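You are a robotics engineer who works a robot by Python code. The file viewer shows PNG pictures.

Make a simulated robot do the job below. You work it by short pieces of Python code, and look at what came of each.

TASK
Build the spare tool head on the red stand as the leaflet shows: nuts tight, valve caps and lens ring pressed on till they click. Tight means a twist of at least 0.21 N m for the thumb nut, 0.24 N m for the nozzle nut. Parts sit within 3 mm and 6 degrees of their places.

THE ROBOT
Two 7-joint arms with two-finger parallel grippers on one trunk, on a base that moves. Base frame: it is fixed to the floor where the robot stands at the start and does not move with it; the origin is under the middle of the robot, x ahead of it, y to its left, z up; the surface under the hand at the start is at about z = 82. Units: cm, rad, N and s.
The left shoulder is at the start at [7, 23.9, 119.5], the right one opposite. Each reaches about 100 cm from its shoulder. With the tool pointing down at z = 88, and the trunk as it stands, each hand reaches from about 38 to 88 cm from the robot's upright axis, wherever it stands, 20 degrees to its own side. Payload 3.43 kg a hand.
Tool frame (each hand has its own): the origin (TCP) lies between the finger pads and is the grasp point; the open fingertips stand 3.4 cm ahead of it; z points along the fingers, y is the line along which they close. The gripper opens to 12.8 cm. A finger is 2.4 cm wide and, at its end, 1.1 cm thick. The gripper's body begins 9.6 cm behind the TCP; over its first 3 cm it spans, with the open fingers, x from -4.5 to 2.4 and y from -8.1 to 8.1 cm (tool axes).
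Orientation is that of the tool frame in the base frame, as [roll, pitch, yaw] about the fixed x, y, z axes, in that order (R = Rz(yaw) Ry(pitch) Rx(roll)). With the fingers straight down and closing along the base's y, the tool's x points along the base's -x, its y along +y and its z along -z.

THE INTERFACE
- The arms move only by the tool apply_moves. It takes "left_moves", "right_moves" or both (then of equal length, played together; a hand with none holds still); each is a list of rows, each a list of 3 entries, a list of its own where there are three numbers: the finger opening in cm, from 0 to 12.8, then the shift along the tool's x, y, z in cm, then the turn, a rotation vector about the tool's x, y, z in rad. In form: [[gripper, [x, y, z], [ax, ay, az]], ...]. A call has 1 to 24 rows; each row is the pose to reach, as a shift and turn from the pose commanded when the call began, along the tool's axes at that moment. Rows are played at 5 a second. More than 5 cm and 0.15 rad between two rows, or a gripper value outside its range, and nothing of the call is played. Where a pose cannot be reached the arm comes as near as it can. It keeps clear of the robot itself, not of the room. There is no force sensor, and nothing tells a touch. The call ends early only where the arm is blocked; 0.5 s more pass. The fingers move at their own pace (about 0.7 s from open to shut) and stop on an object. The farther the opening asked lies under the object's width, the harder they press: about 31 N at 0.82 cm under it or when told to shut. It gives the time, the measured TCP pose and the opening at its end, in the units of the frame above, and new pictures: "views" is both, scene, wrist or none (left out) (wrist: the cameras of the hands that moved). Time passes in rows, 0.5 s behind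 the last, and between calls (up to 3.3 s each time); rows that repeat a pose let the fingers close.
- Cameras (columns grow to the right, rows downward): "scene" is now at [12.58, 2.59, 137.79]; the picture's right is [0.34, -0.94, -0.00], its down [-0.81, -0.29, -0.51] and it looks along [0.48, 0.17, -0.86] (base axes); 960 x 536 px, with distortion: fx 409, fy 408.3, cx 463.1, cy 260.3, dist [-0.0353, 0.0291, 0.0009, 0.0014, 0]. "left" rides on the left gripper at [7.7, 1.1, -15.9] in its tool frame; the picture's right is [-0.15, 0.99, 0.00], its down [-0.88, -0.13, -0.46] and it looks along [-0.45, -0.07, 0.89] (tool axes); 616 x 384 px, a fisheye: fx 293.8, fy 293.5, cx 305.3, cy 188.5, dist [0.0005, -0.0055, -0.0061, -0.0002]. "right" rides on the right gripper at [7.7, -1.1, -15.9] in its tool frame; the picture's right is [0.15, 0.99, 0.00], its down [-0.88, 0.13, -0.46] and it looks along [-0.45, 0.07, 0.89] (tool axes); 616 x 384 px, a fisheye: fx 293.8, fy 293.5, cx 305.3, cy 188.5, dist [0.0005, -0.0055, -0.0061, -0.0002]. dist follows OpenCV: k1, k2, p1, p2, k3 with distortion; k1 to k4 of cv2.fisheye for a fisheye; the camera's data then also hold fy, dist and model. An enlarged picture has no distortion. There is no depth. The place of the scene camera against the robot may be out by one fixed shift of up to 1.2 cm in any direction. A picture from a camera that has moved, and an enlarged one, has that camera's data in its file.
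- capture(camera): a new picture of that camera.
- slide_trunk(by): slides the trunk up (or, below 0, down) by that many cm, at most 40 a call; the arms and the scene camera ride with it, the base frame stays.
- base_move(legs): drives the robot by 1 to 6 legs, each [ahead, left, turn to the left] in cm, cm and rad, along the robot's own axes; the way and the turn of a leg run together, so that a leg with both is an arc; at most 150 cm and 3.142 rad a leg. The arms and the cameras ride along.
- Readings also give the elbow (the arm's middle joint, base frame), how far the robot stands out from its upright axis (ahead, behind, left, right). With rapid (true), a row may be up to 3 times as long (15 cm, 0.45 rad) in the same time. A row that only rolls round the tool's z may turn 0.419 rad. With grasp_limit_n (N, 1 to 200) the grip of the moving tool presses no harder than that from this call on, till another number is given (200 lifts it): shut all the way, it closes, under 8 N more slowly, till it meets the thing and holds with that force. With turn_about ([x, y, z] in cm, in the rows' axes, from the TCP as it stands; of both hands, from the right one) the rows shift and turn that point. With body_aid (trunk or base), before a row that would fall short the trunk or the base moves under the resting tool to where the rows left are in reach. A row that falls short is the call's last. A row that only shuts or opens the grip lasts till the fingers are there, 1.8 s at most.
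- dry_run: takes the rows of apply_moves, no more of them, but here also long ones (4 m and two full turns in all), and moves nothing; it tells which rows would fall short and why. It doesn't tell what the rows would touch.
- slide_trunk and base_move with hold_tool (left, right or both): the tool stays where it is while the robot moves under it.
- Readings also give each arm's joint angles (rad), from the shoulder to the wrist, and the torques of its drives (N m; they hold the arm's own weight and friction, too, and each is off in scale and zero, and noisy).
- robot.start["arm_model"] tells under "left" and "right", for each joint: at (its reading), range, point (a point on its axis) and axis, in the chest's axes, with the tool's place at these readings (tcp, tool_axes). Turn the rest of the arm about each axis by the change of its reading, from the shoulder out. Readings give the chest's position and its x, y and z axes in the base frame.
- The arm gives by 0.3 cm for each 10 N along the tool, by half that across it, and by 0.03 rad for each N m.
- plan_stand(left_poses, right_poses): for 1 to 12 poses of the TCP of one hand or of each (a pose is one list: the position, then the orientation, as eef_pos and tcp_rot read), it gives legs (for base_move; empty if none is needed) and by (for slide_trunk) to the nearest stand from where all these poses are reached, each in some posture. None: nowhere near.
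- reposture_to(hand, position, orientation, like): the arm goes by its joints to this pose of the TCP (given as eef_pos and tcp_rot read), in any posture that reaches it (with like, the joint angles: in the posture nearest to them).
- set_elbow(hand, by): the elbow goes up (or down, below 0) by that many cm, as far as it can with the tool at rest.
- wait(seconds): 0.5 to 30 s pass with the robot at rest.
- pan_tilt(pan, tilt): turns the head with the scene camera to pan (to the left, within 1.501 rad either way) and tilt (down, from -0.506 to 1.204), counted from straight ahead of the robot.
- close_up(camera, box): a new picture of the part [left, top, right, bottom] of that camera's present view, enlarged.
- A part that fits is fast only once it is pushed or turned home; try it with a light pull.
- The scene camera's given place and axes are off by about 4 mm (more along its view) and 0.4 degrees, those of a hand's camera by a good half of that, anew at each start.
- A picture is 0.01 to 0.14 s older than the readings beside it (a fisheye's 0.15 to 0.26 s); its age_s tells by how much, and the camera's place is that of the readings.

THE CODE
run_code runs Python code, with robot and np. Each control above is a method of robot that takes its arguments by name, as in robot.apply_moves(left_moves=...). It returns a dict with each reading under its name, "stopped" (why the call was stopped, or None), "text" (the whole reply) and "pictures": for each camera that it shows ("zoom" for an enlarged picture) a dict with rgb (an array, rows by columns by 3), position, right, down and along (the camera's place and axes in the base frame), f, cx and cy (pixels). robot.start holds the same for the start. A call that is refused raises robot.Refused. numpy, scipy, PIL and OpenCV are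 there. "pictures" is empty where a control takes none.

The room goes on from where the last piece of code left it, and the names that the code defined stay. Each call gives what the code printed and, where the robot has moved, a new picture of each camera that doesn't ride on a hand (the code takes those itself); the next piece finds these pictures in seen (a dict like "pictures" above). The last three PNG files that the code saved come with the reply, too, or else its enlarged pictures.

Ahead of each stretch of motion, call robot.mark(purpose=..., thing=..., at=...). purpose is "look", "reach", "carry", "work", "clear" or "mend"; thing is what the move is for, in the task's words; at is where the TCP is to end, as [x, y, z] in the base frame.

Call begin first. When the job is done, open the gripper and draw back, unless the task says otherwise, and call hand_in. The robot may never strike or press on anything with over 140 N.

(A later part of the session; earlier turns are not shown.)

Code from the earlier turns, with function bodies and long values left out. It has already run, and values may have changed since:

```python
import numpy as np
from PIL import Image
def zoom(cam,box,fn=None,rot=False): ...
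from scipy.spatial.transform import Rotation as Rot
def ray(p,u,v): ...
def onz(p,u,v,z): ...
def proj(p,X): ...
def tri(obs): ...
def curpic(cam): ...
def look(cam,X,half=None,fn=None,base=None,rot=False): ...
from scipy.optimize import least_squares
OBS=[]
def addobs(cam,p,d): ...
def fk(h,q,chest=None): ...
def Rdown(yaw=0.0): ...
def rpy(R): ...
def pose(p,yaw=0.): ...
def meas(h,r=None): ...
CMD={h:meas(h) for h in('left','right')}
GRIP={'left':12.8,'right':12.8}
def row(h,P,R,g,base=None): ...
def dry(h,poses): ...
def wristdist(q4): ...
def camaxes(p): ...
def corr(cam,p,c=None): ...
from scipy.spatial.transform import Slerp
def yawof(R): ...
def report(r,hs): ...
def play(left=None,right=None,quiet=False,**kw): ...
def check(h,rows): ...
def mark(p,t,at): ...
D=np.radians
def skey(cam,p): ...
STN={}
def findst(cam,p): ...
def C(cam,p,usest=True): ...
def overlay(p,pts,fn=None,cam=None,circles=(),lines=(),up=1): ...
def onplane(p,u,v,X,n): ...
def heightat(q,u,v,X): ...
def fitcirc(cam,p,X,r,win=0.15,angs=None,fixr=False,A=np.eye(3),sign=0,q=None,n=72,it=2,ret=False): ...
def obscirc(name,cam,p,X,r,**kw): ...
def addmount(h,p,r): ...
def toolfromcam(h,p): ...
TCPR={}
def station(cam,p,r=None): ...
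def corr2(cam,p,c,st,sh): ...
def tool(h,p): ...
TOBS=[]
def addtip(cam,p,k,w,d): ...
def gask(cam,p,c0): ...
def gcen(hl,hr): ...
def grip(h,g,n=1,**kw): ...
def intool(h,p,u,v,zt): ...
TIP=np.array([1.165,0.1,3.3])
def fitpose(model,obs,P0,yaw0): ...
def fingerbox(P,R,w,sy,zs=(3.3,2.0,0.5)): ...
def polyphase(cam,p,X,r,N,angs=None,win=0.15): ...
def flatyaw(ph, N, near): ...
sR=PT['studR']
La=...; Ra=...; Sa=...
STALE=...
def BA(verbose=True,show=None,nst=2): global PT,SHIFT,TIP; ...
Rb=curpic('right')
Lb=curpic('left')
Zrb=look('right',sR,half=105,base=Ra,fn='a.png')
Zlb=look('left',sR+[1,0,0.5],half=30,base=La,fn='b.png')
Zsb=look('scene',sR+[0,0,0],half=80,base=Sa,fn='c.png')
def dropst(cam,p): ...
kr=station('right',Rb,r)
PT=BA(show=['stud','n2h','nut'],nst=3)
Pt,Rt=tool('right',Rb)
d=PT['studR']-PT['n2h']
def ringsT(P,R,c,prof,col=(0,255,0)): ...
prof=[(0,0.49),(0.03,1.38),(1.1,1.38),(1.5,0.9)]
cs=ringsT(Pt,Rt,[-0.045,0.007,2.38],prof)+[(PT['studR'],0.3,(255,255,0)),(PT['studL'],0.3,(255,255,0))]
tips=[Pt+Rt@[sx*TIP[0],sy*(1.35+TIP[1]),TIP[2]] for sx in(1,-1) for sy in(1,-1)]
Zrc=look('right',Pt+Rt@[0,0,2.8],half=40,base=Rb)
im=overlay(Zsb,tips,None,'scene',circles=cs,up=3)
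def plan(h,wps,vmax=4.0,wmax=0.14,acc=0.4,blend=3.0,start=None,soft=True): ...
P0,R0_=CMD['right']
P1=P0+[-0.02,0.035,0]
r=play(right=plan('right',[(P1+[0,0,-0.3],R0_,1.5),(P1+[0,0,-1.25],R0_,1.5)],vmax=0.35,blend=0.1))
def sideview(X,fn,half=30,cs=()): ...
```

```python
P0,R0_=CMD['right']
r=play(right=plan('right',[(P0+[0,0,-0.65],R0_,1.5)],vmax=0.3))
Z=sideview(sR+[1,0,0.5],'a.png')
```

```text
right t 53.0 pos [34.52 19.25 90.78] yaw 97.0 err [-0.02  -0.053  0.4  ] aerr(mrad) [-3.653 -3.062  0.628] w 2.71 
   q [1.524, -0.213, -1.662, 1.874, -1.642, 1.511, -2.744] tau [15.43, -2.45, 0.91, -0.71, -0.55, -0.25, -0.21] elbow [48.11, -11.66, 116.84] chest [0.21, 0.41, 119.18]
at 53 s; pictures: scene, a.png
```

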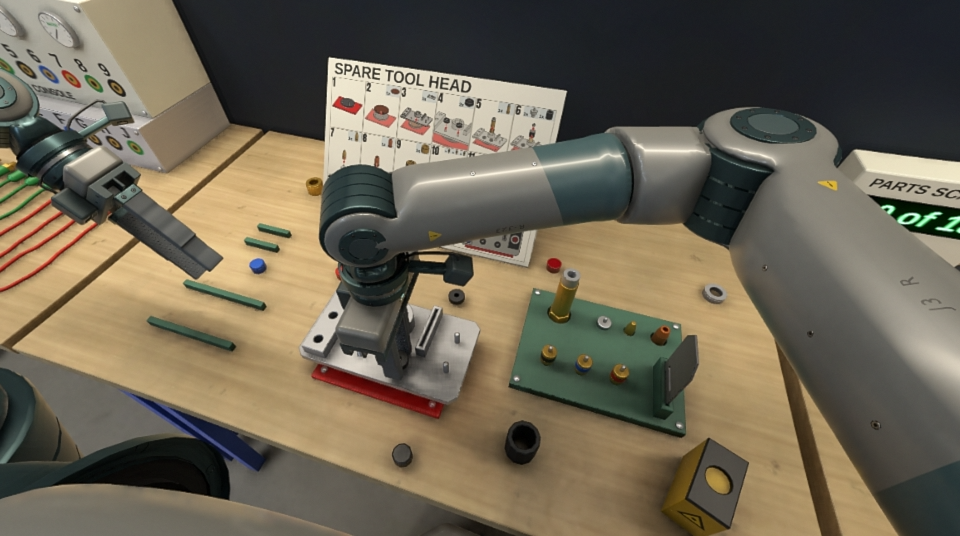

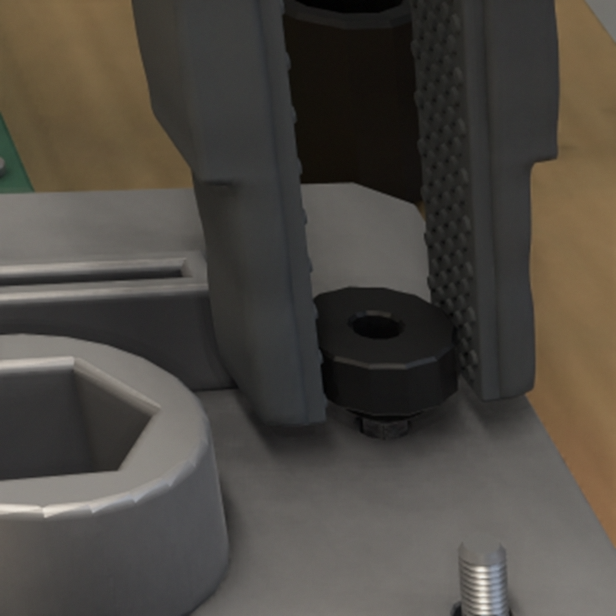

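```python
YAW={'right':97.0}
def turn(h,deg,dz=0.,rate=0.2,g=None,quiet=False,**kw):
    """roll about the vertical through the TCP; deg<0 is clockwise from above"""
    P0,R0_=CMD[h]; g=GRIP[h] if g is None else g
    if dz: rate=min(rate,0.145)
    L=abs(D(deg))/rate; tail=[0.5,0.1]; N=0
    while True:
        v=np.concatenate([np.minimum(1,np.arange(1,N+1)*0.5),tail])
        if v.sum()>=L: break
        N+=1
    f=np.cumsum(v)/v.sum()
    rows=[(P0+[0,0,dz*x],R0_@Rot.from_euler('z',-D(deg)*x).as_matrix(),g) for x in f]
    return play(**{h:rows},quiet=quiet,**kw)
mark('work','thumb nut',CMD['right'][0])
r=turn('right',-120)
Z=sideview(sR+[1,0,0.5],'a.png')
Zr=look('right',sR+[0,0,0.5],half=60,fn='b.png')
```

```text
right t 56.2 pos [36.26 19.49 90.93] yaw -14.1 err [1.72  0.187 0.55 ] aerr(mrad) [  5.575 -22.991 154.952] w 1.15 
   q [1.475, -0.201, -1.616, 1.871, -1.702, 1.576, -0.822] tau [4.73, -10.03, -2.24, 10.54, 15.8, -2.21, 7.5] elbow [47.93, -12.23, 115.03] chest [0.9, 0.43, 119.12]
at 56 s; pictures: scene, a.png, b.png
```

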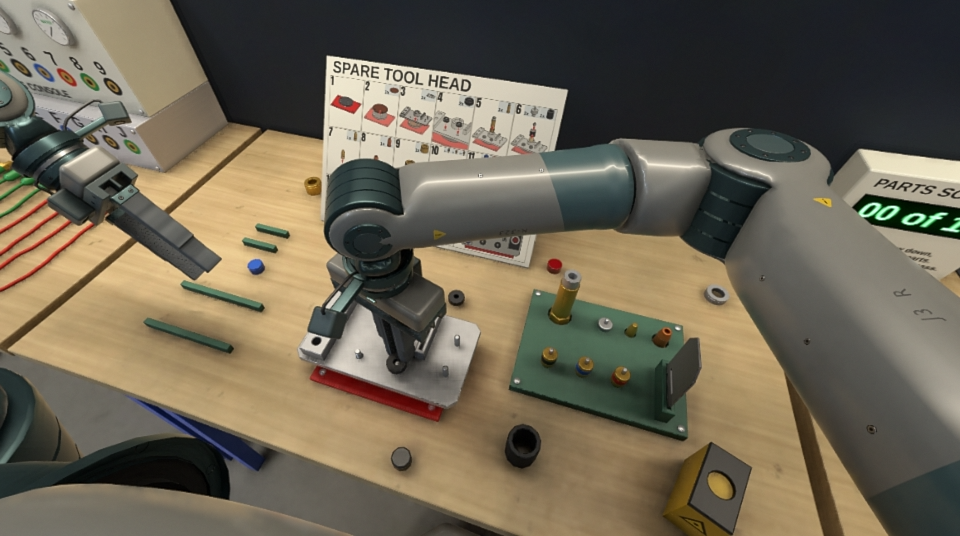

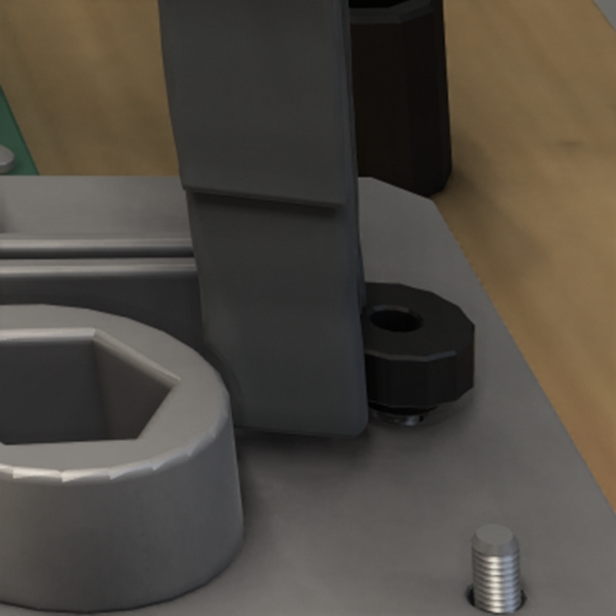

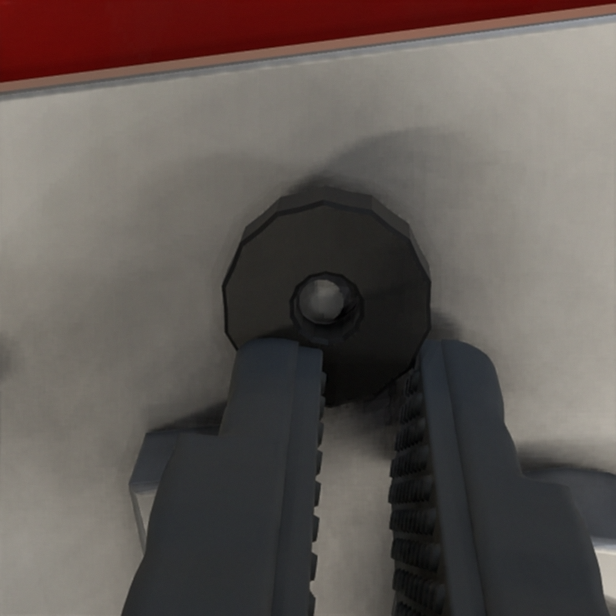

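```python
print(r['text'])
Rc=curpic('right'); Pt,Rt=toolfromcam('right',Rc); print(Pt,yawof(Rt))
tips=[Pt+Rt@[sx*TIP[0],sy*(1.15/2+TIP[1]),TIP[2]] for sx in(1,-1) for sy in(1,-1)]
Zr=look('right',sR+[1,0,0.5],half=70); overlay(Zr,tips,'a.png','right',circles=[([34.45,19.23,88.55],1.38)],lines=fingerbox(Pt,Rt,1.15,1,zs=(3.28,2.35))+fingerbox(Pt,Rt,1.15,-1,zs=(3.28,2.35)),up=2)
Zs=look('scene',sR,half=80); Image.fromarray(Zs['rgb']).crop((280,80,720,420)).resize((1320,1020),Image.LANCZOS).save('b.png')
```

```text
time: 56.2
left_eef_pos: [35.03, 49.9, 97.8]
left_tcp_rot: [2.444, -0.057, -0.066]
left_width: 6.84
left_joint angles: [1.278, 1.799, -1.426, 1.948, -0.853, 1.347, -0.077]
left_joint torques: [1.89, 8.35, 10.64, -0.07, 0.94, -0.19, -0.09]
left_elbow: [0.82, 66.55, 121.6]
right_eef_pos: [36.26, 19.49, 90.93]
right_tcp_rot: [3.129, 0.02, 2.895]
right_width: 1.15
right_joint angles: [1.475, -0.201, -1.616, 1.871, -1.702, 1.576, -0.822]
right_joint torques: [4.73, -10.03, -2.24, 10.54, 15.8, -2.21, 7.5]
right_elbow: [47.93, -12.23, 115.03]
right joints allow a turn about the tool's z of: [3.665, -2.269]
trunk travel left (down, up): [-67.5, 26.5]
robot x, y, heading: [0.02, -0.21, 0.001]
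stands out: [56.5, 29.9, 74.5, 30.5]
chest position: [0.9, 0.43, 119.12]
chest axes: [[1.0, -0.0001, -0.0079], [0.0001, 1.0, -0.0041], [0.0079, 0.0041, 1.0]]
head pan, tilt: [0.346, 0.848]
[36.182 19.473 90.971] -14.10645882682064
at 56 s; pictures: a.png, b.png
```

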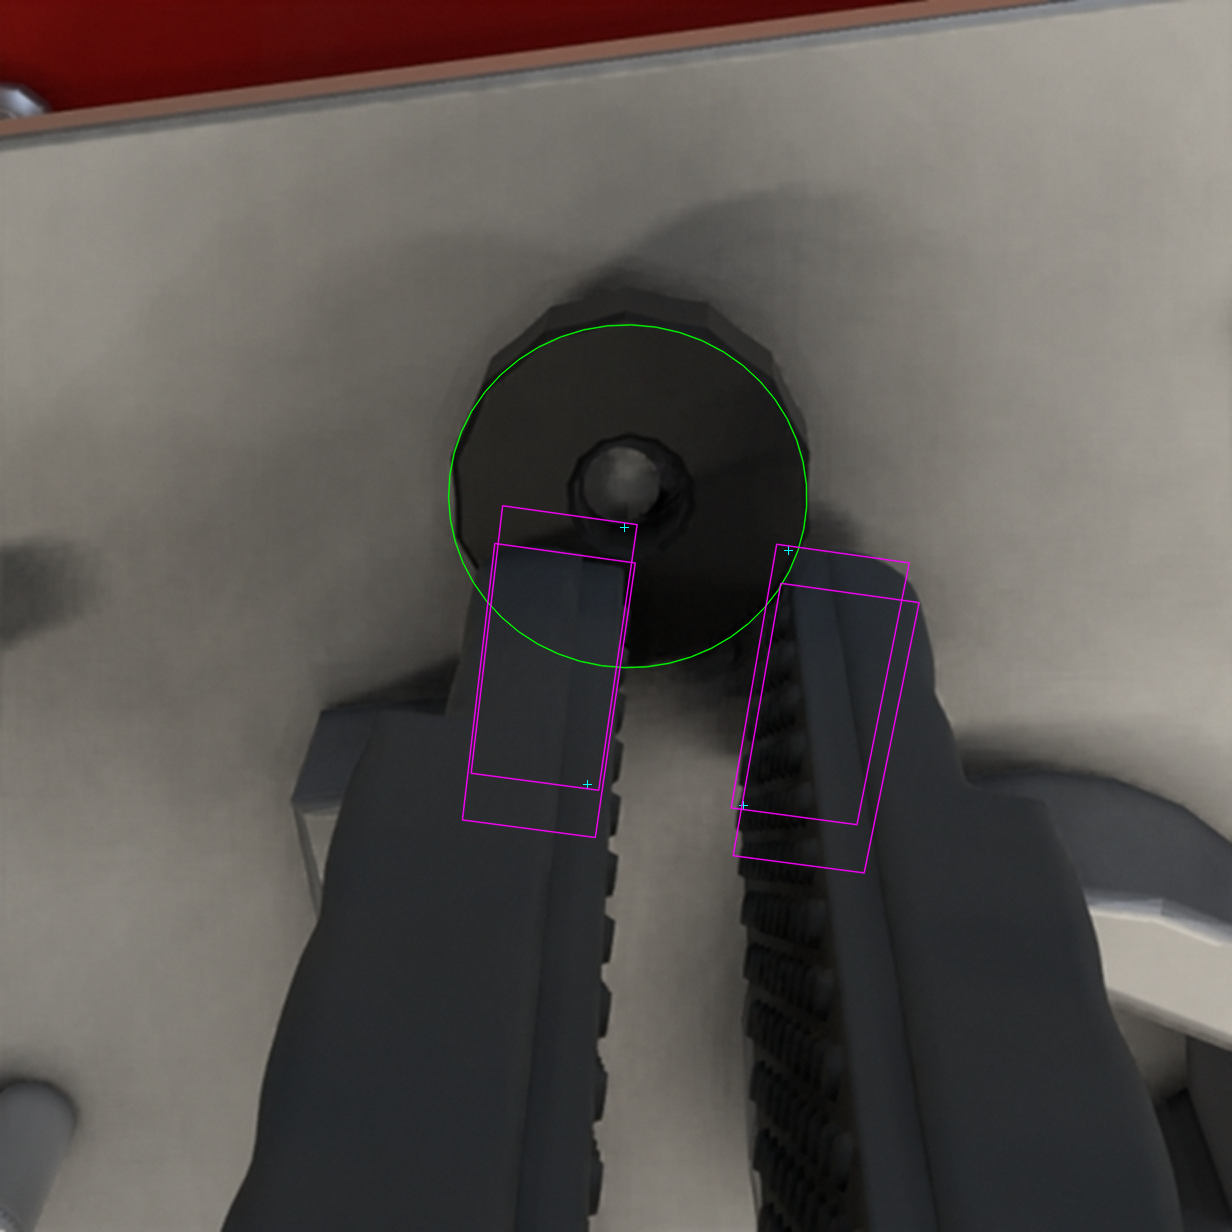

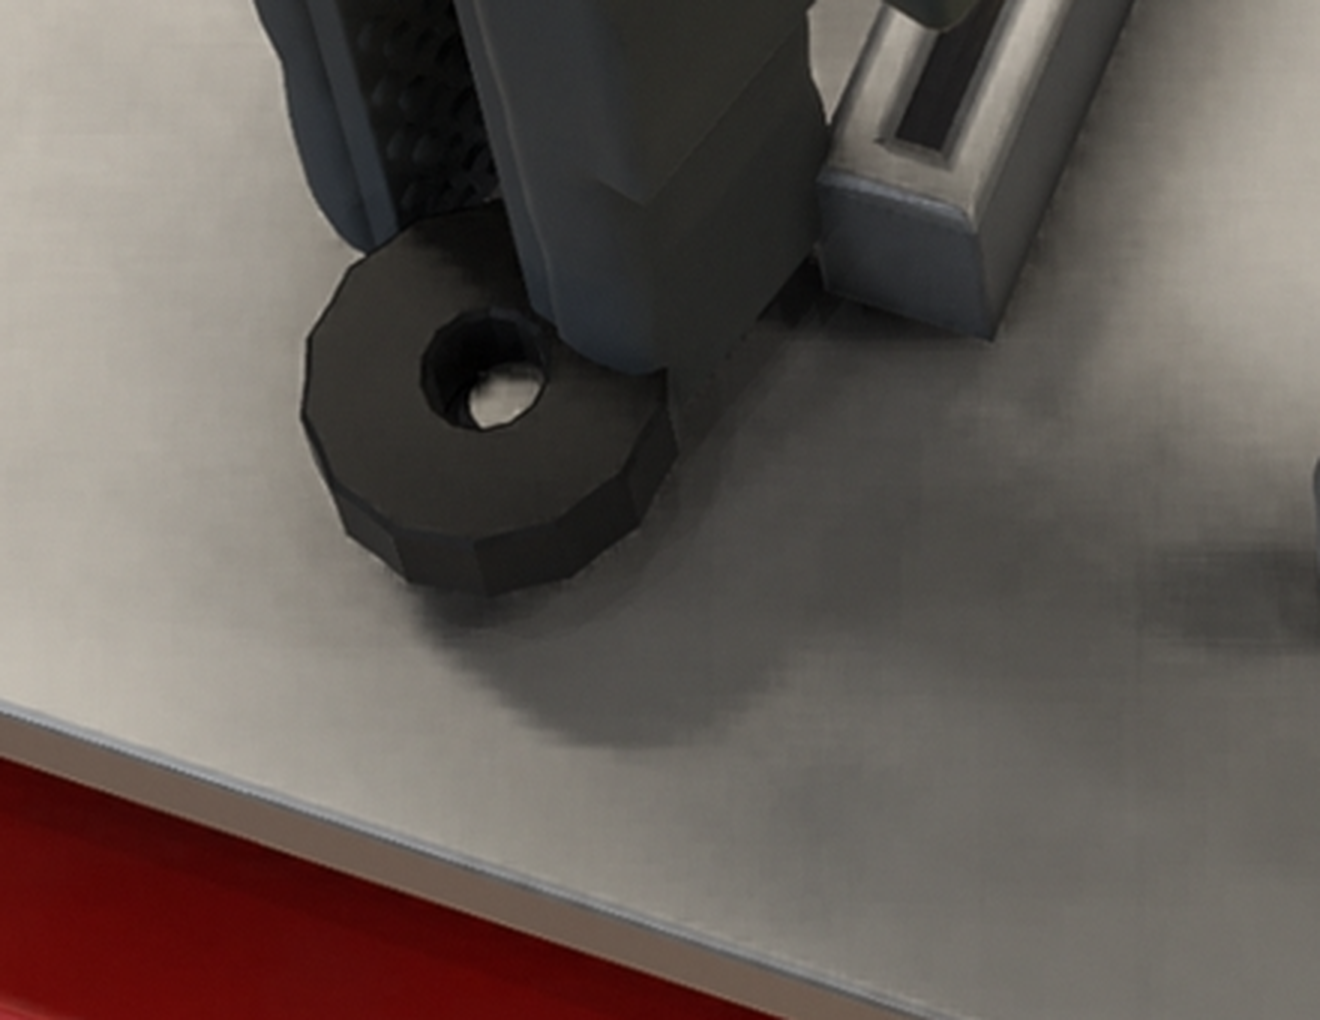

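```python
def dirv(a): return np.array([np.cos(D(a)),np.sin(D(a)),0])
N=np.array([34.48,19.27,90.85])
rows=[]
for psi in (-13,-8,-3,2,7,12,17,22,27,32,37,42,47,50,51,51):
    f=min(1,(psi+14)/45); K=np.array([36.97,17.55,90.85])*(1-f)+np.array([36.80,17.75,90.85])*f
    w=float(np.interp(psi,[-14,-7,0,7,14,21,31,45],[1.25,1.65,2.0,2.3,2.55,2.7,2.75,2.95]))
    P=K+(min(w,2.7)/2+1.15)*dirv(90+psi)+1.2*dirv(180+psi) if psi<31 else N.copy()
    rows.append((P,Rdown(D(psi)),w)); print(psi,P,w)
mark('mend','thumb nut',N)
rows[0]=(rows[0][0],Rdown(D(-14.6)),rows[0][2])
r=play(right=rows)
Z=sideview(sR+[1,0,0.5],'a.png')
Zr=look('right',sR+[0,0,0.5],half=60,fn='b.png')
```

```text
-13 [36.203 19.582 90.85 ] 1.3071428571428572
-8 [36.03  19.671 90.85 ] 1.5928571428571427
-3 [35.839 19.734 90.85 ] 1.8499999999999999
2 [35.634 19.771 90.85 ] 2.085714285714286
7 [35.419 19.78  90.85 ] 2.3
12 [35.201 19.753 90.85 ] 2.478571428571428
17 [34.987 19.687 90.85 ] 2.6142857142857143
22 [34.785 19.578 90.85 ] 2.705
27 [34.611 19.415 90.85 ] 2.73
32 [34.48 19.27 90.85] 2.7642857142857142
37 [34.48 19.27 90.85] 2.835714285714286
42 [34.48 19.27 90.85] 2.9071428571428575
47 [34.48 19.27 90.85] 2.95
50 [34.48 19.27 90.85] 2.95
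51 [34.48 19.27 90.85] 2.95
51 [34.48 19.27 90.85] 2.95
right t 59.7 pos [34.58 20.97 91.12] yaw 50.8 err [0.1  1.7  0.27] aerr(mrad) [73.846 -9.013 -2.276] w 2.42 
   q [1.503, -0.197, -1.635, 1.904, -1.703, 1.48, -1.923] tau [16.74, 5.58, -7.51, 8.74, 12.24, 8.98, -0.06] elbow [48.13, -12.4, 116.08] chest [0.33, 1.07, 119.16]
at 60 s; pictures: scene, a.png, b.png
```

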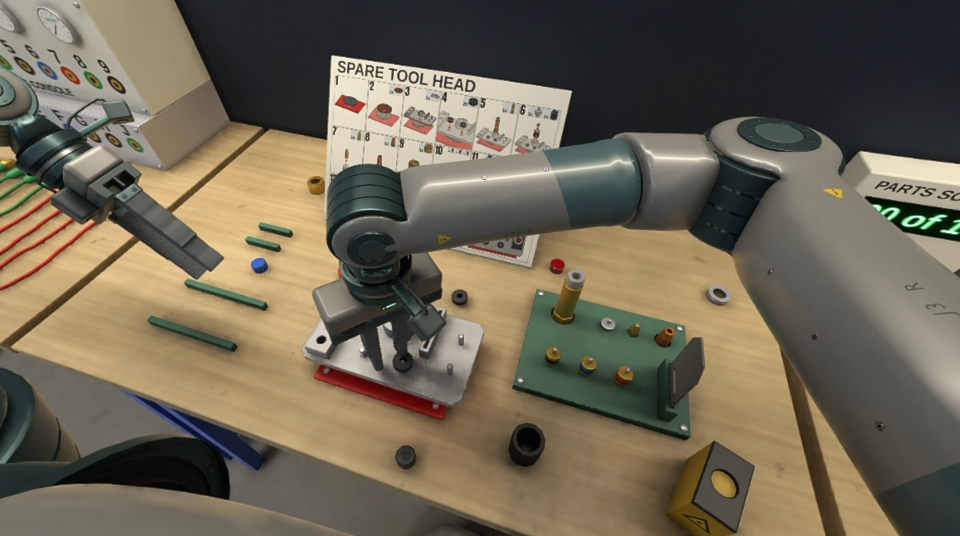

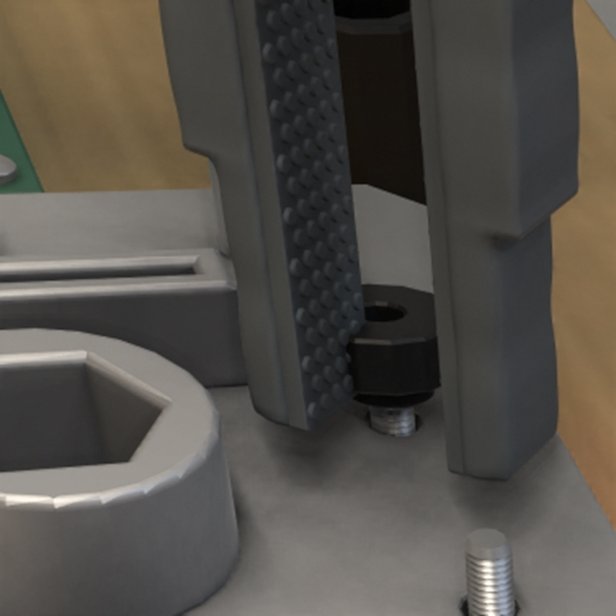

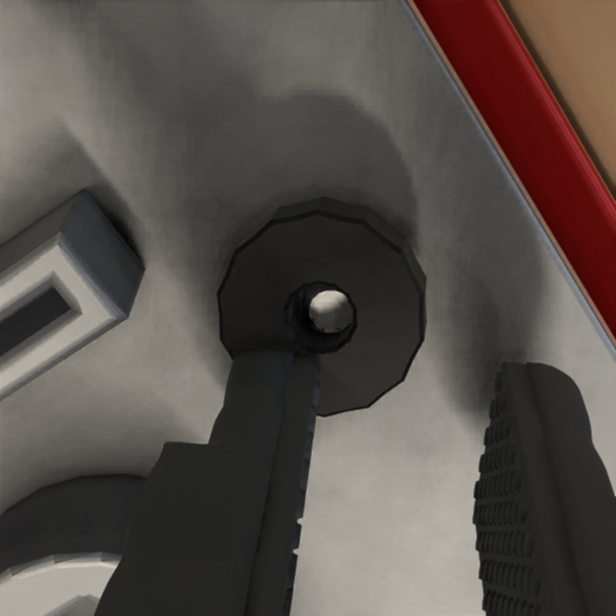

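```python
Rm=Rdown(D(51))
Pm=np.array([34.6,21.2,90.95])
rows=[(Pm,Rm,2.42),(Pm,Rm,2.42)]+[(Pm+dirv(42)*s,Rm,2.42) for s in(0.25,0.5,0.75,0.92,1.0,1.0)]
r=play(right=rows)
Z=sideview(sR+[1,0,0.5],'a.png')
Zr=look('right',sR+[0,0,0.5],half=60,fn='b.png')
```

```text
right t 61.3 pos [34.77 21.44 91.11] yaw 50.6 err [-0.573 -0.429  0.16 ] aerr(mrad) [-13.367  16.835  -7.573] w 2.29 
   q [1.504, -0.255, -1.644, 1.787, -1.625, 1.529, -1.981] tau [21.3, -0.06, 4.98, -4.81, -5.52, -0.08, -0.61] elbow [47.61, -10.2, 116.46] chest [0.01, 0.31, 119.09]
at 61 s; pictures: scene, a.png, b.png
```

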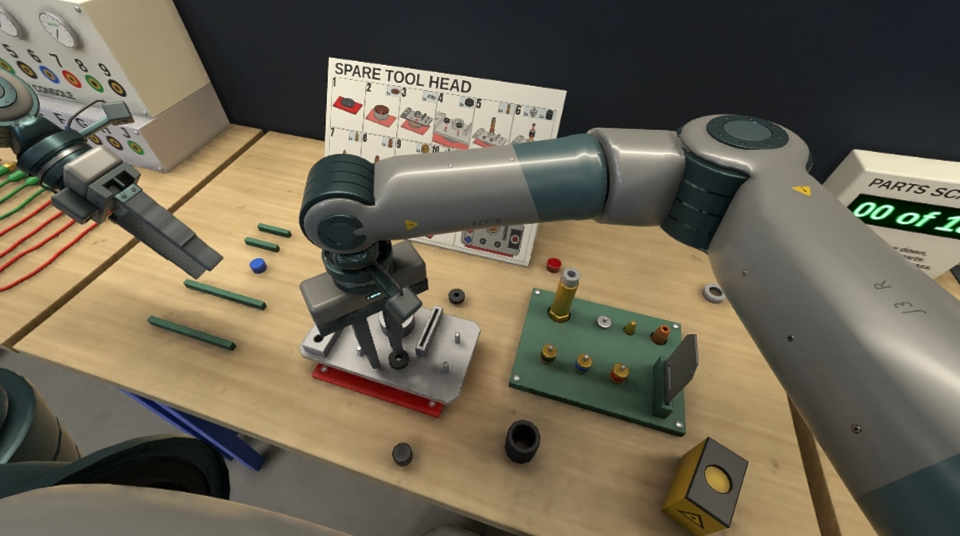

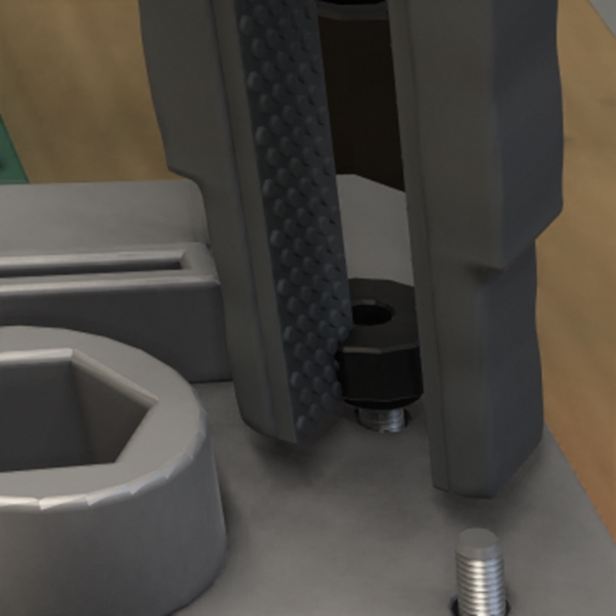

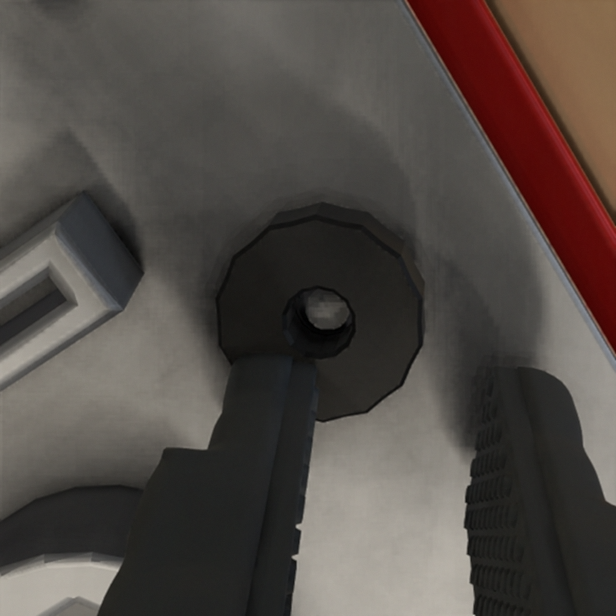

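```python
Pm=np.array([34.78,21.42,91.0])
rows=[(Pm,Rm,2.42)]+[(Pm+[0,0,s],Rm,2.42) for s in(0.15,0.35,0.5,0.55,0.55)]
r=play(right=rows)
Z=sideview(sR+[1,0,0.5],'a.png')
Zr=look('right',sR+[0,0,0.5],half=60,fn='b.png')
```

```text
right t 62.6 pos [34.85 21.32 91.41] yaw 50.7 err [ 0.07 -0.1  -0.14] aerr(mrad) [ 0.716  4.049 -4.529] w 2.34 
   q [1.515, -0.25, -1.637, 1.812, -1.634, 1.529, -1.965] tau [19.03, -0.82, 3.98, -0.98, -0.76, 0.48, -0.3] elbow [47.83, -9.98, 116.72] chest [0.27, 0.26, 119.18]
at 63 s; pictures: scene, a.png, b.png
```

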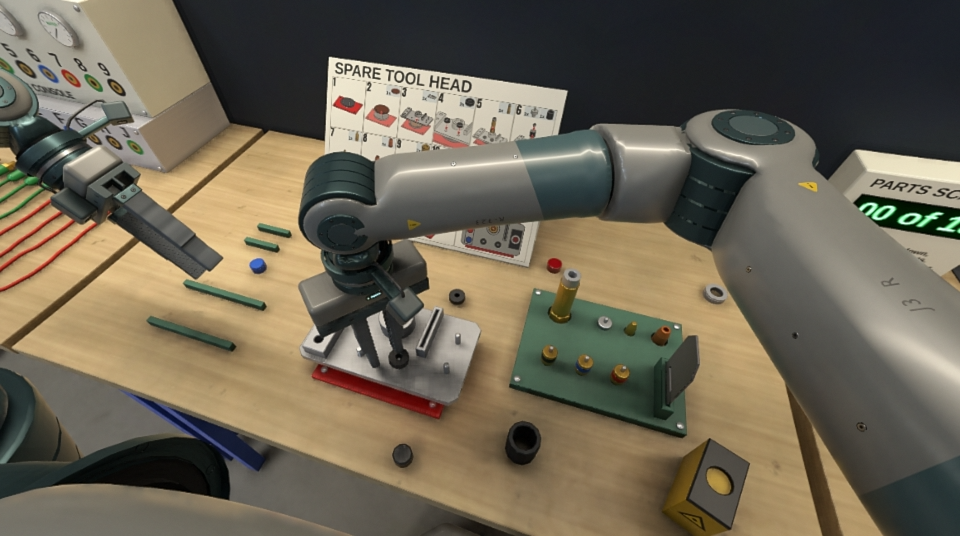

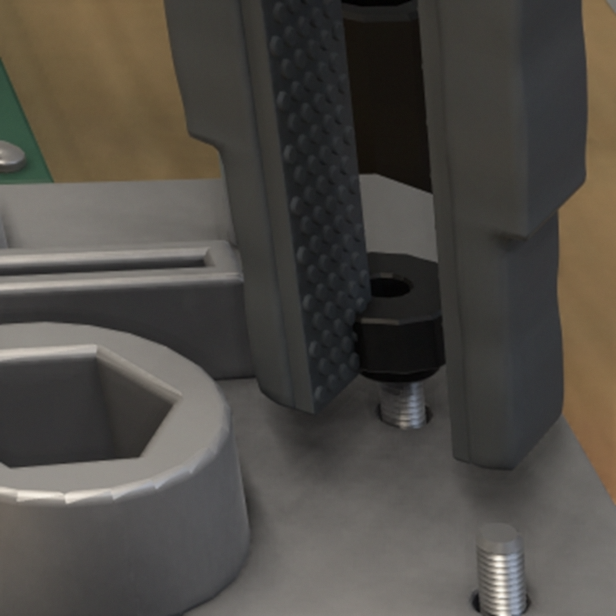

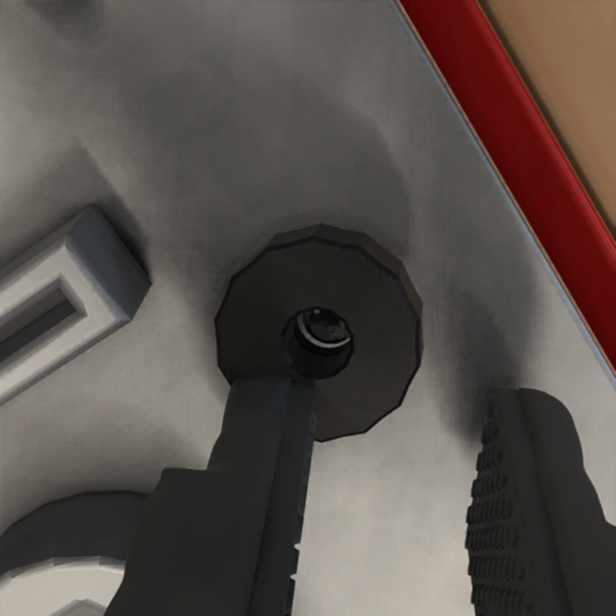

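```python
def orbit(h,c,deg,dz=0.,rate=0.13,g=None,start=None):
    P0,R0_=start or CMD[h]; g=GRIP[h] if g is None else g
    L=abs(D(deg))/rate; tail=[0.5,0.1]; N=0
    while True:
        v=np.concatenate([np.minimum(1,np.arange(1,N+1)*0.5),tail])
        if v.sum()>=L: break
        N+=1
    f=np.cumsum(v)/v.sum(); c=np.array([c[0],c[1],P0[2]]); out=[]
    for x in f:
        Rz=Rot.from_euler('z',D(deg)*x).as_matrix(); out.append((c+Rz@(P0-c)+[0,0,dz*x],Rz@R0_,g))
    return out
c=[34.56,19.34]
r=play(right=orbit('right',c,48,dz=-0.3))
P0,R0_=CMD['right']; P1=P0.copy(); P1[2]=90.7
r=play(right=plan('right',[(P1,R0_,2.42)],vmax=0.4))
Z=sideview(sR+[1,0,0.5],'a.png')
Zr=look('right',sR+[0,0,0.5],half=60,fn='b.png')
```

```text
right t 64.7 pos [33.18 20.74 91.16] yaw 98.6 err [ 0.019 -0.155 -0.09 ] aerr(mrad) [-1.69   4.386 -7.286] w 2.36 
   q [1.534, -0.258, -1.66, 1.855, -1.627, 1.504, -2.747] tau [17.58, -0.47, 3.82, -1.16, -1.06, 0.31, -0.21] elbow [47.71, -10.18, 117.4] chest [0.26, 0.23, 119.19]
right t 65.7 pos [33.   20.86 90.92] yaw 98.6 err [-0.161 -0.035  0.22 ] aerr(mrad) [-5.185  0.81  -7.287] w 2.3 
   q [1.531, -0.262, -1.667, 1.852, -1.632, 1.504, -2.745] tau [17.43, -1.32, 1.79, -1.84, -1.59, -0.09, -0.22] elbow [47.51, -9.71, 116.96] chest [0.19, 0.36, 119.16]
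at 66 s; pictures: scene, a.png, b.png
```

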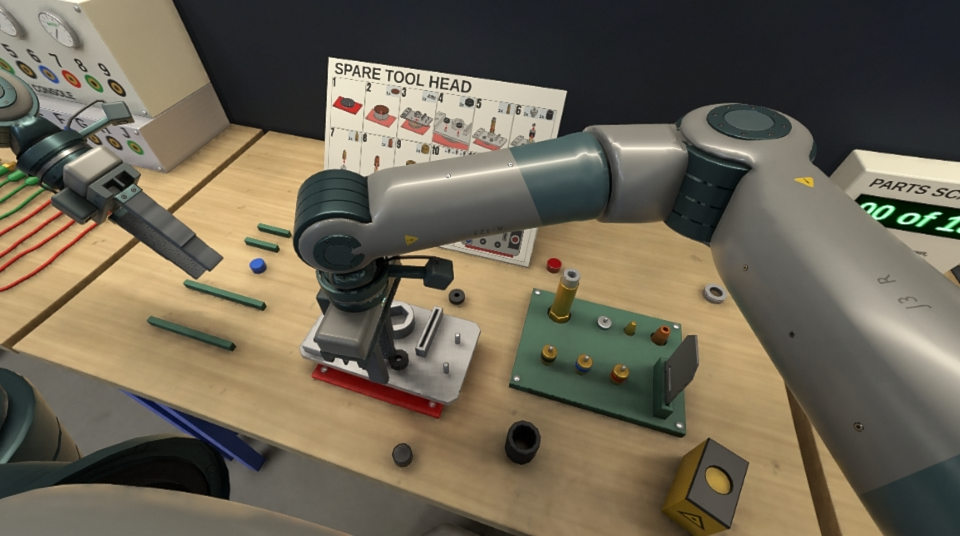

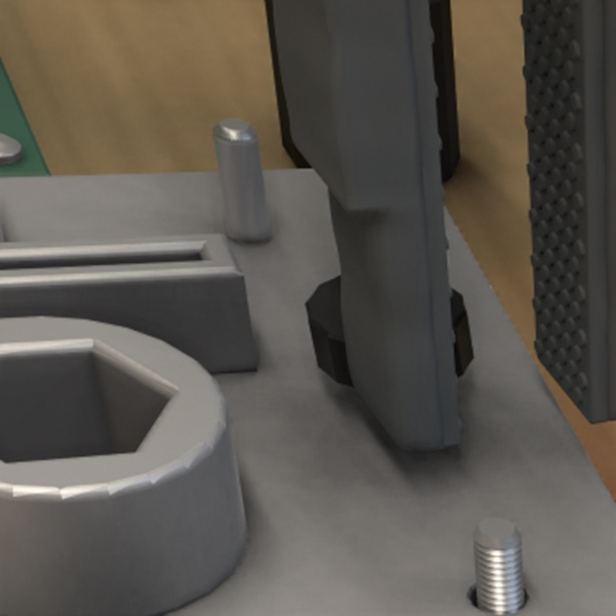

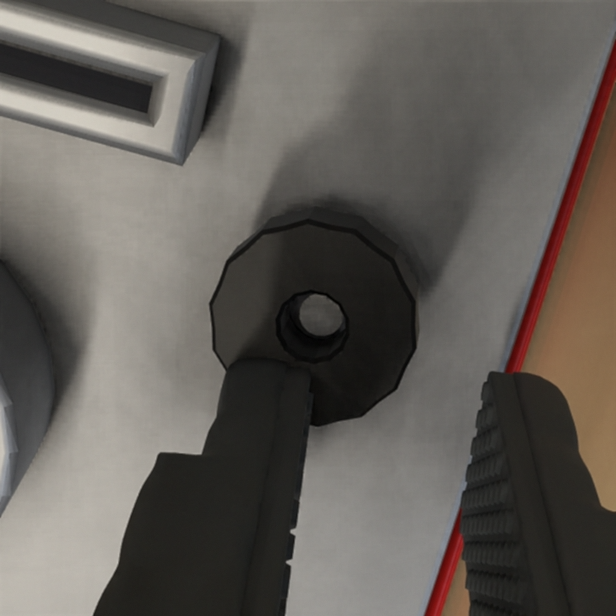

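```python
Zr=look('right',sR+[0,0,0.5],half=30,fn='b.png')
Zs=look('scene',sR,half=80); im=Image.fromarray(Zs['rgb']); u,v=proj(C('scene',Zs),sR)[0]; print(u,v)
box=(int(u)-110,int(v)-110,int(u)+110,int(v)+110); print(box); im.crop(box).resize((880,880),Image.LANCZOS).point(lambda x:min(255,x*1.6)).save('a.png')
Image.fromarray(Zr['rgb']).point(lambda x:min(255,x*1.8)).save('b.png')
```

```text
452.53590644997536 217.00658767335574
(342, 107, 562, 327)
at 66 s; pictures: a.png, b.png
```

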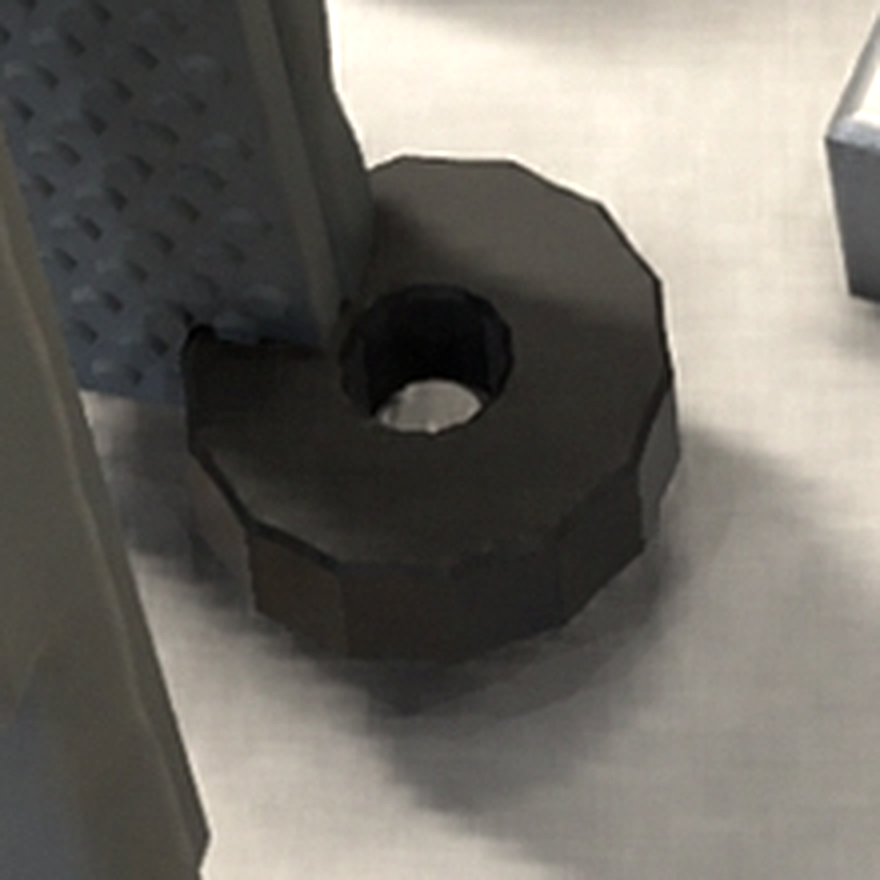

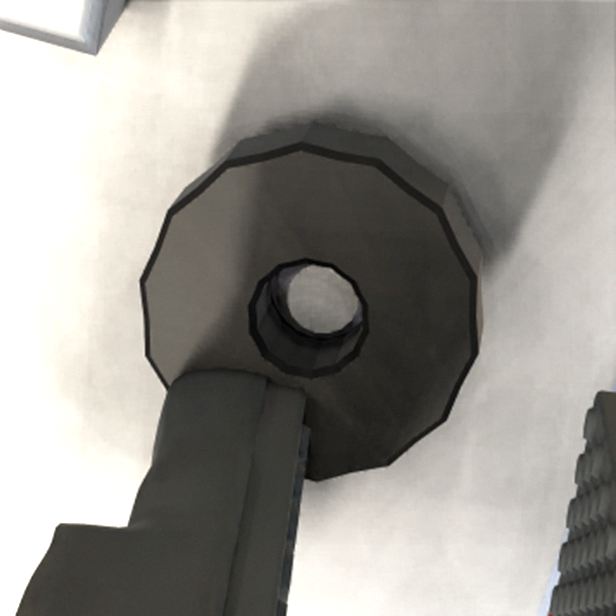

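```python
qr=C('right',Zr); qs=C('scene',Zs)
def cs(u,v): return 342+(u+0.5)/4-0.5,107+(v+0.5)/4-0.5
edges=[(qr,(304,143),(312,121)),(qr,(379,159),(388,137)),(qr,(443,206),(448,187)),(qs,cs(338,570),cs(344,660)),(qs,cs(250,527),cs(255,607)),(qs,cs(640,465),cs(644,550)),(qs,cs(557,535),cs(563,622))]
def f(x):
    a=np.array([x[0],x[1],1.]); a/=np.linalg.norm(a); e=[]
    for q,t,b in edges:
        T=onz(q,*t,88.5); o,d=ray(q,*b); w=T-a*x[2]-o; e+=list(w-d*(w@d))
    return e
s=least_squares(f,[0,0,0.9]); print(s.x,np.degrees(np.hypot(*s.x[:2])),np.abs(s.fun).max())
X,e=tri([(qr,309,318),(qs,*cs(427,359))]); print('top centre',X,e,'stud',PT['studR'])
Pt,Rt=toolfromcam('right',Zr); print(Pt,Rt.T@(X-Pt),Rt.T@np.array([s.x[0],s.x[1],1]))
```

```text
[ 0.064 -0.05   0.958] 4.676219207589614 0.028637565647027574
top centre [34.569 19.281 88.647] [0.041, 0.041] stud [34.448 19.228 87.994]
[33.032 20.876 90.996] [ 1.793 -1.286  2.357] [ 0.066 -0.053 -1.   ]
at 66 s; pictures: none, as the robot has not moved
```

```python
P0,R0_=CMD['right']; c3=np.array([34.56,19.34,87.9]); Rt_=Rot.from_rotvec([-0.05,-0.064,0]).as_matrix()
P1=c3+Rt_@(P0-c3)+[-0.10,0.0,-0.02]; R1_=Rt_@R0_
r=play(right=plan('right',[(P1,R1_,2.42)],vmax=0.5,wmax=0.05))
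c=[34.5,19.33]
r=play(right=orbit('right',c,-44,dz=-0.03,rate=0.11))
tau=np.array(r['right_joint torques'])
if abs(tau[4])<3.5 and abs(tau[5])<3.5 and abs(tau[6])<0.8:
    r=play(right=orbit('right',c,-42,dz=-0.03,rate=0.11))
Z=sideview(sR+[1,0,0.5],'a.png')
Zr=look('right',sR+[0,0,0.5],half=60,fn='b.png')
```

```text
right t 67.0 pos [32.83 20.81 90.86] yaw 98.4 err [-0.058 -0.221  0.356] aerr(mrad) [19.188 15.918 -9.262] w 2.37 
   q [1.548, -0.293, -1.686, 1.852, -1.648, 1.525, -2.71] tau [16.52, -2.68, 1.8, -0.72, -1.28, -0.06, -0.32] elbow [46.98, -8.36, 118.2] chest [0.23, 0.31, 119.15]
right t 69.1 pos [34.36 21.57 90.83] yaw 54.8 err [-0.162 -0.103  0.356] aerr(mrad) [12.    -6.172 -1.79 ] w 2.36 
   q [1.513, -0.298, -1.66, 1.763, -1.625, 1.576, -2.037] tau [16.69, -1.36, 1.83, -1.7, -1.21, 0.34, -0.26] elbow [46.98, -8.25, 116.36] chest [0.25, 0.34, 119.25]
right t 71.1 pos [36.14 21.09 90.79] yaw 13.1 err [0.056 0.033 0.346] aerr(mrad) [ 4.892 -8.483  3.19 ] w 2.39 
   q [1.494, -0.258, -1.641, 1.73, -1.597, 1.574, -1.379] tau [16.91, -1.03, 1.82, -0.85, -0.28, 0.37, -0.16] elbow [47.25, -9.76, 115.78] chest [0.27, 0.38, 119.25]
at 71 s; pictures: scene, a.png, b.png
```

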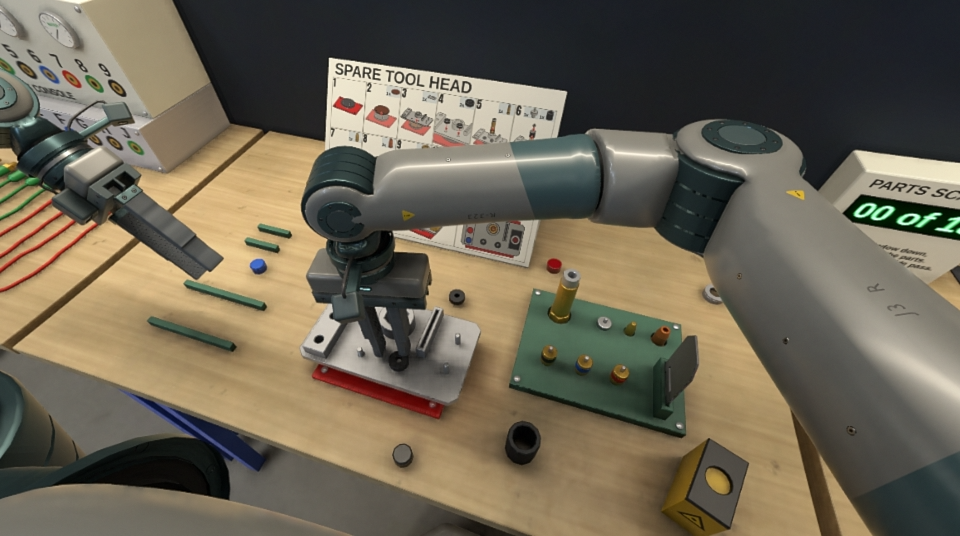

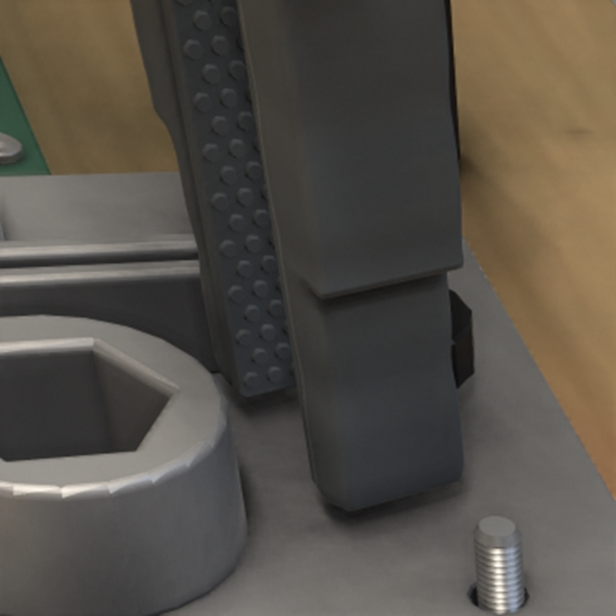

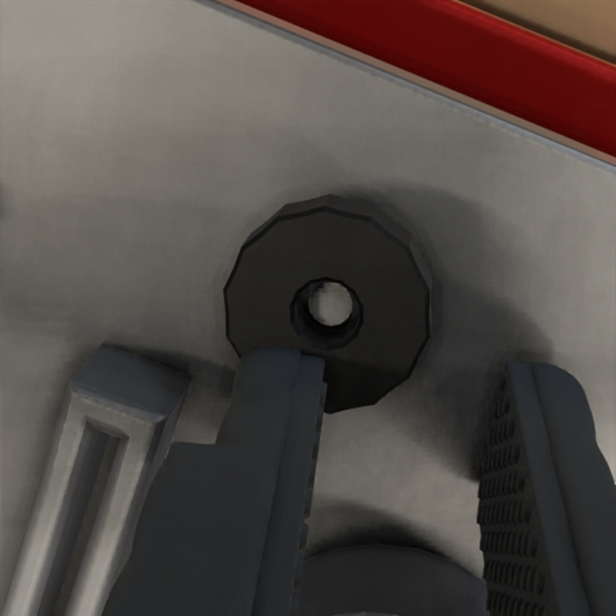

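```python
P0,R0_=CMD['right']
r=play(right=plan('right',[(P0+[0,0,0.85],R0_,2.42)],vmax=0.3))
Zr=look('right',sR+[0,0,0.5],half=40,fn='b.png')
Zs=look('scene',sR,half=80); im=Image.fromarray(Zs['rgb']); im.crop(box).resize((880,880),Image.LANCZOS).point(lambda x:min(255,x*1.6)).save('a.png')
```

```text
right t 72.5 pos [36.15 21.06 90.8 ] yaw 13.0 err [ 0.066  0.003 -0.494] aerr(mrad) [ 8.78  -7.588  1.972] w 2.36 
   q [1.494, -0.255, -1.639, 1.738, -1.599, 1.571, -1.374] tau [22.18, -1.14, 8.68, -0.22, 0.37, 0.83, -0.24] elbow [47.42, -10.17, 116.09] chest [0.29, 0.43, 119.29]
at 73 s; pictures: scene, b.png, a.png
```

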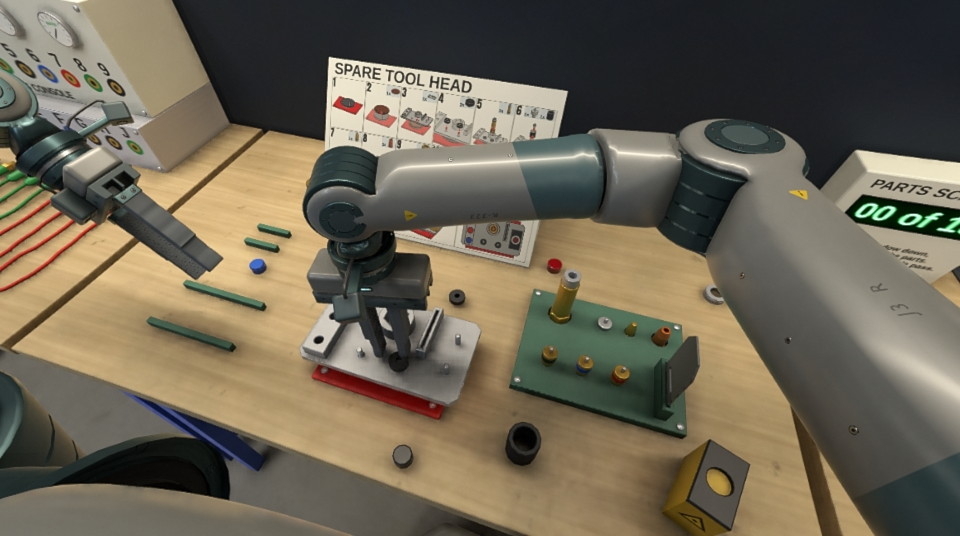

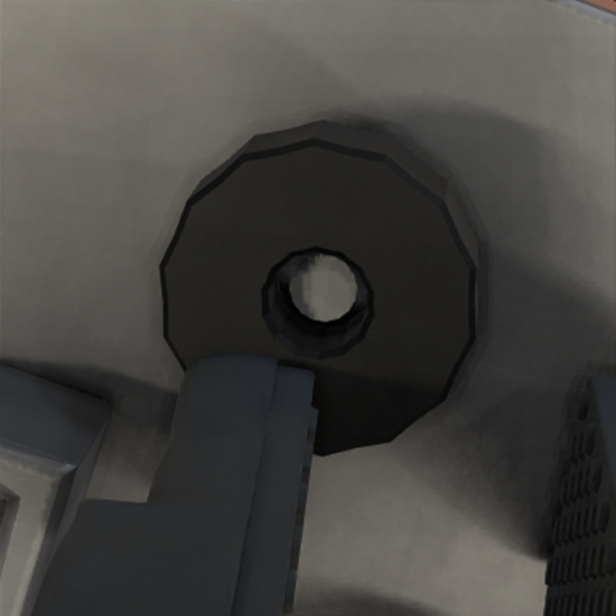

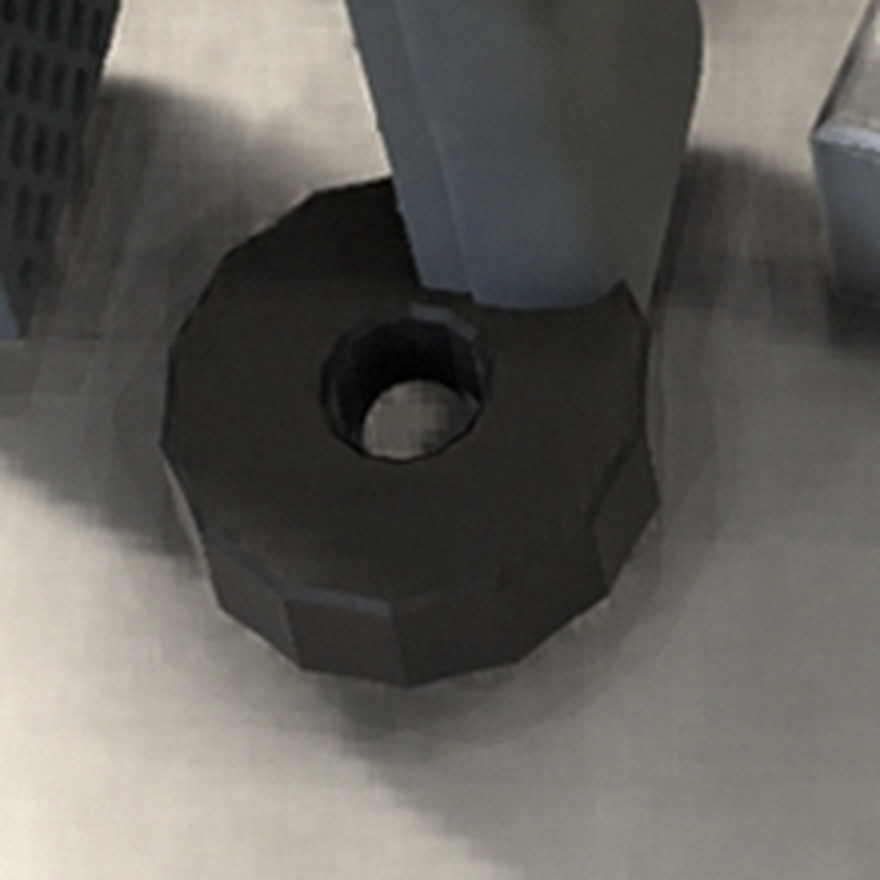

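```python
P0,R0_=CMD['right']
r=play(right=plan('right',[(P0+[0,0,0.95],R0_,2.42)],vmax=0.2))
Zr=look('right',sR+[0,0,0.5],half=40,fn='b.png')
Zs=look('scene',sR,half=80); im=Image.fromarray(Zs['rgb']); im.crop(box).resize((880,880),Image.LANCZOS).point(lambda x:min(255,x*1.6)).save('a.png')
```

```text
right t 74.2 pos [36.1  20.96 90.8 ] yaw 13.1 err [ 0.016 -0.097 -1.444] aerr(mrad) [15.891 -2.864  2.512] w 2.32 
   q [1.494, -0.248, -1.635, 1.752, -1.6, 1.566, -1.368] tau [26.82, -1.77, 14.14, 2.19, 2.02, 1.36, -0.03] elbow [47.58, -10.37, 115.82] chest [0.56, 0.56, 119.31]
at 74 s; pictures: scene, b.png, a.png
```

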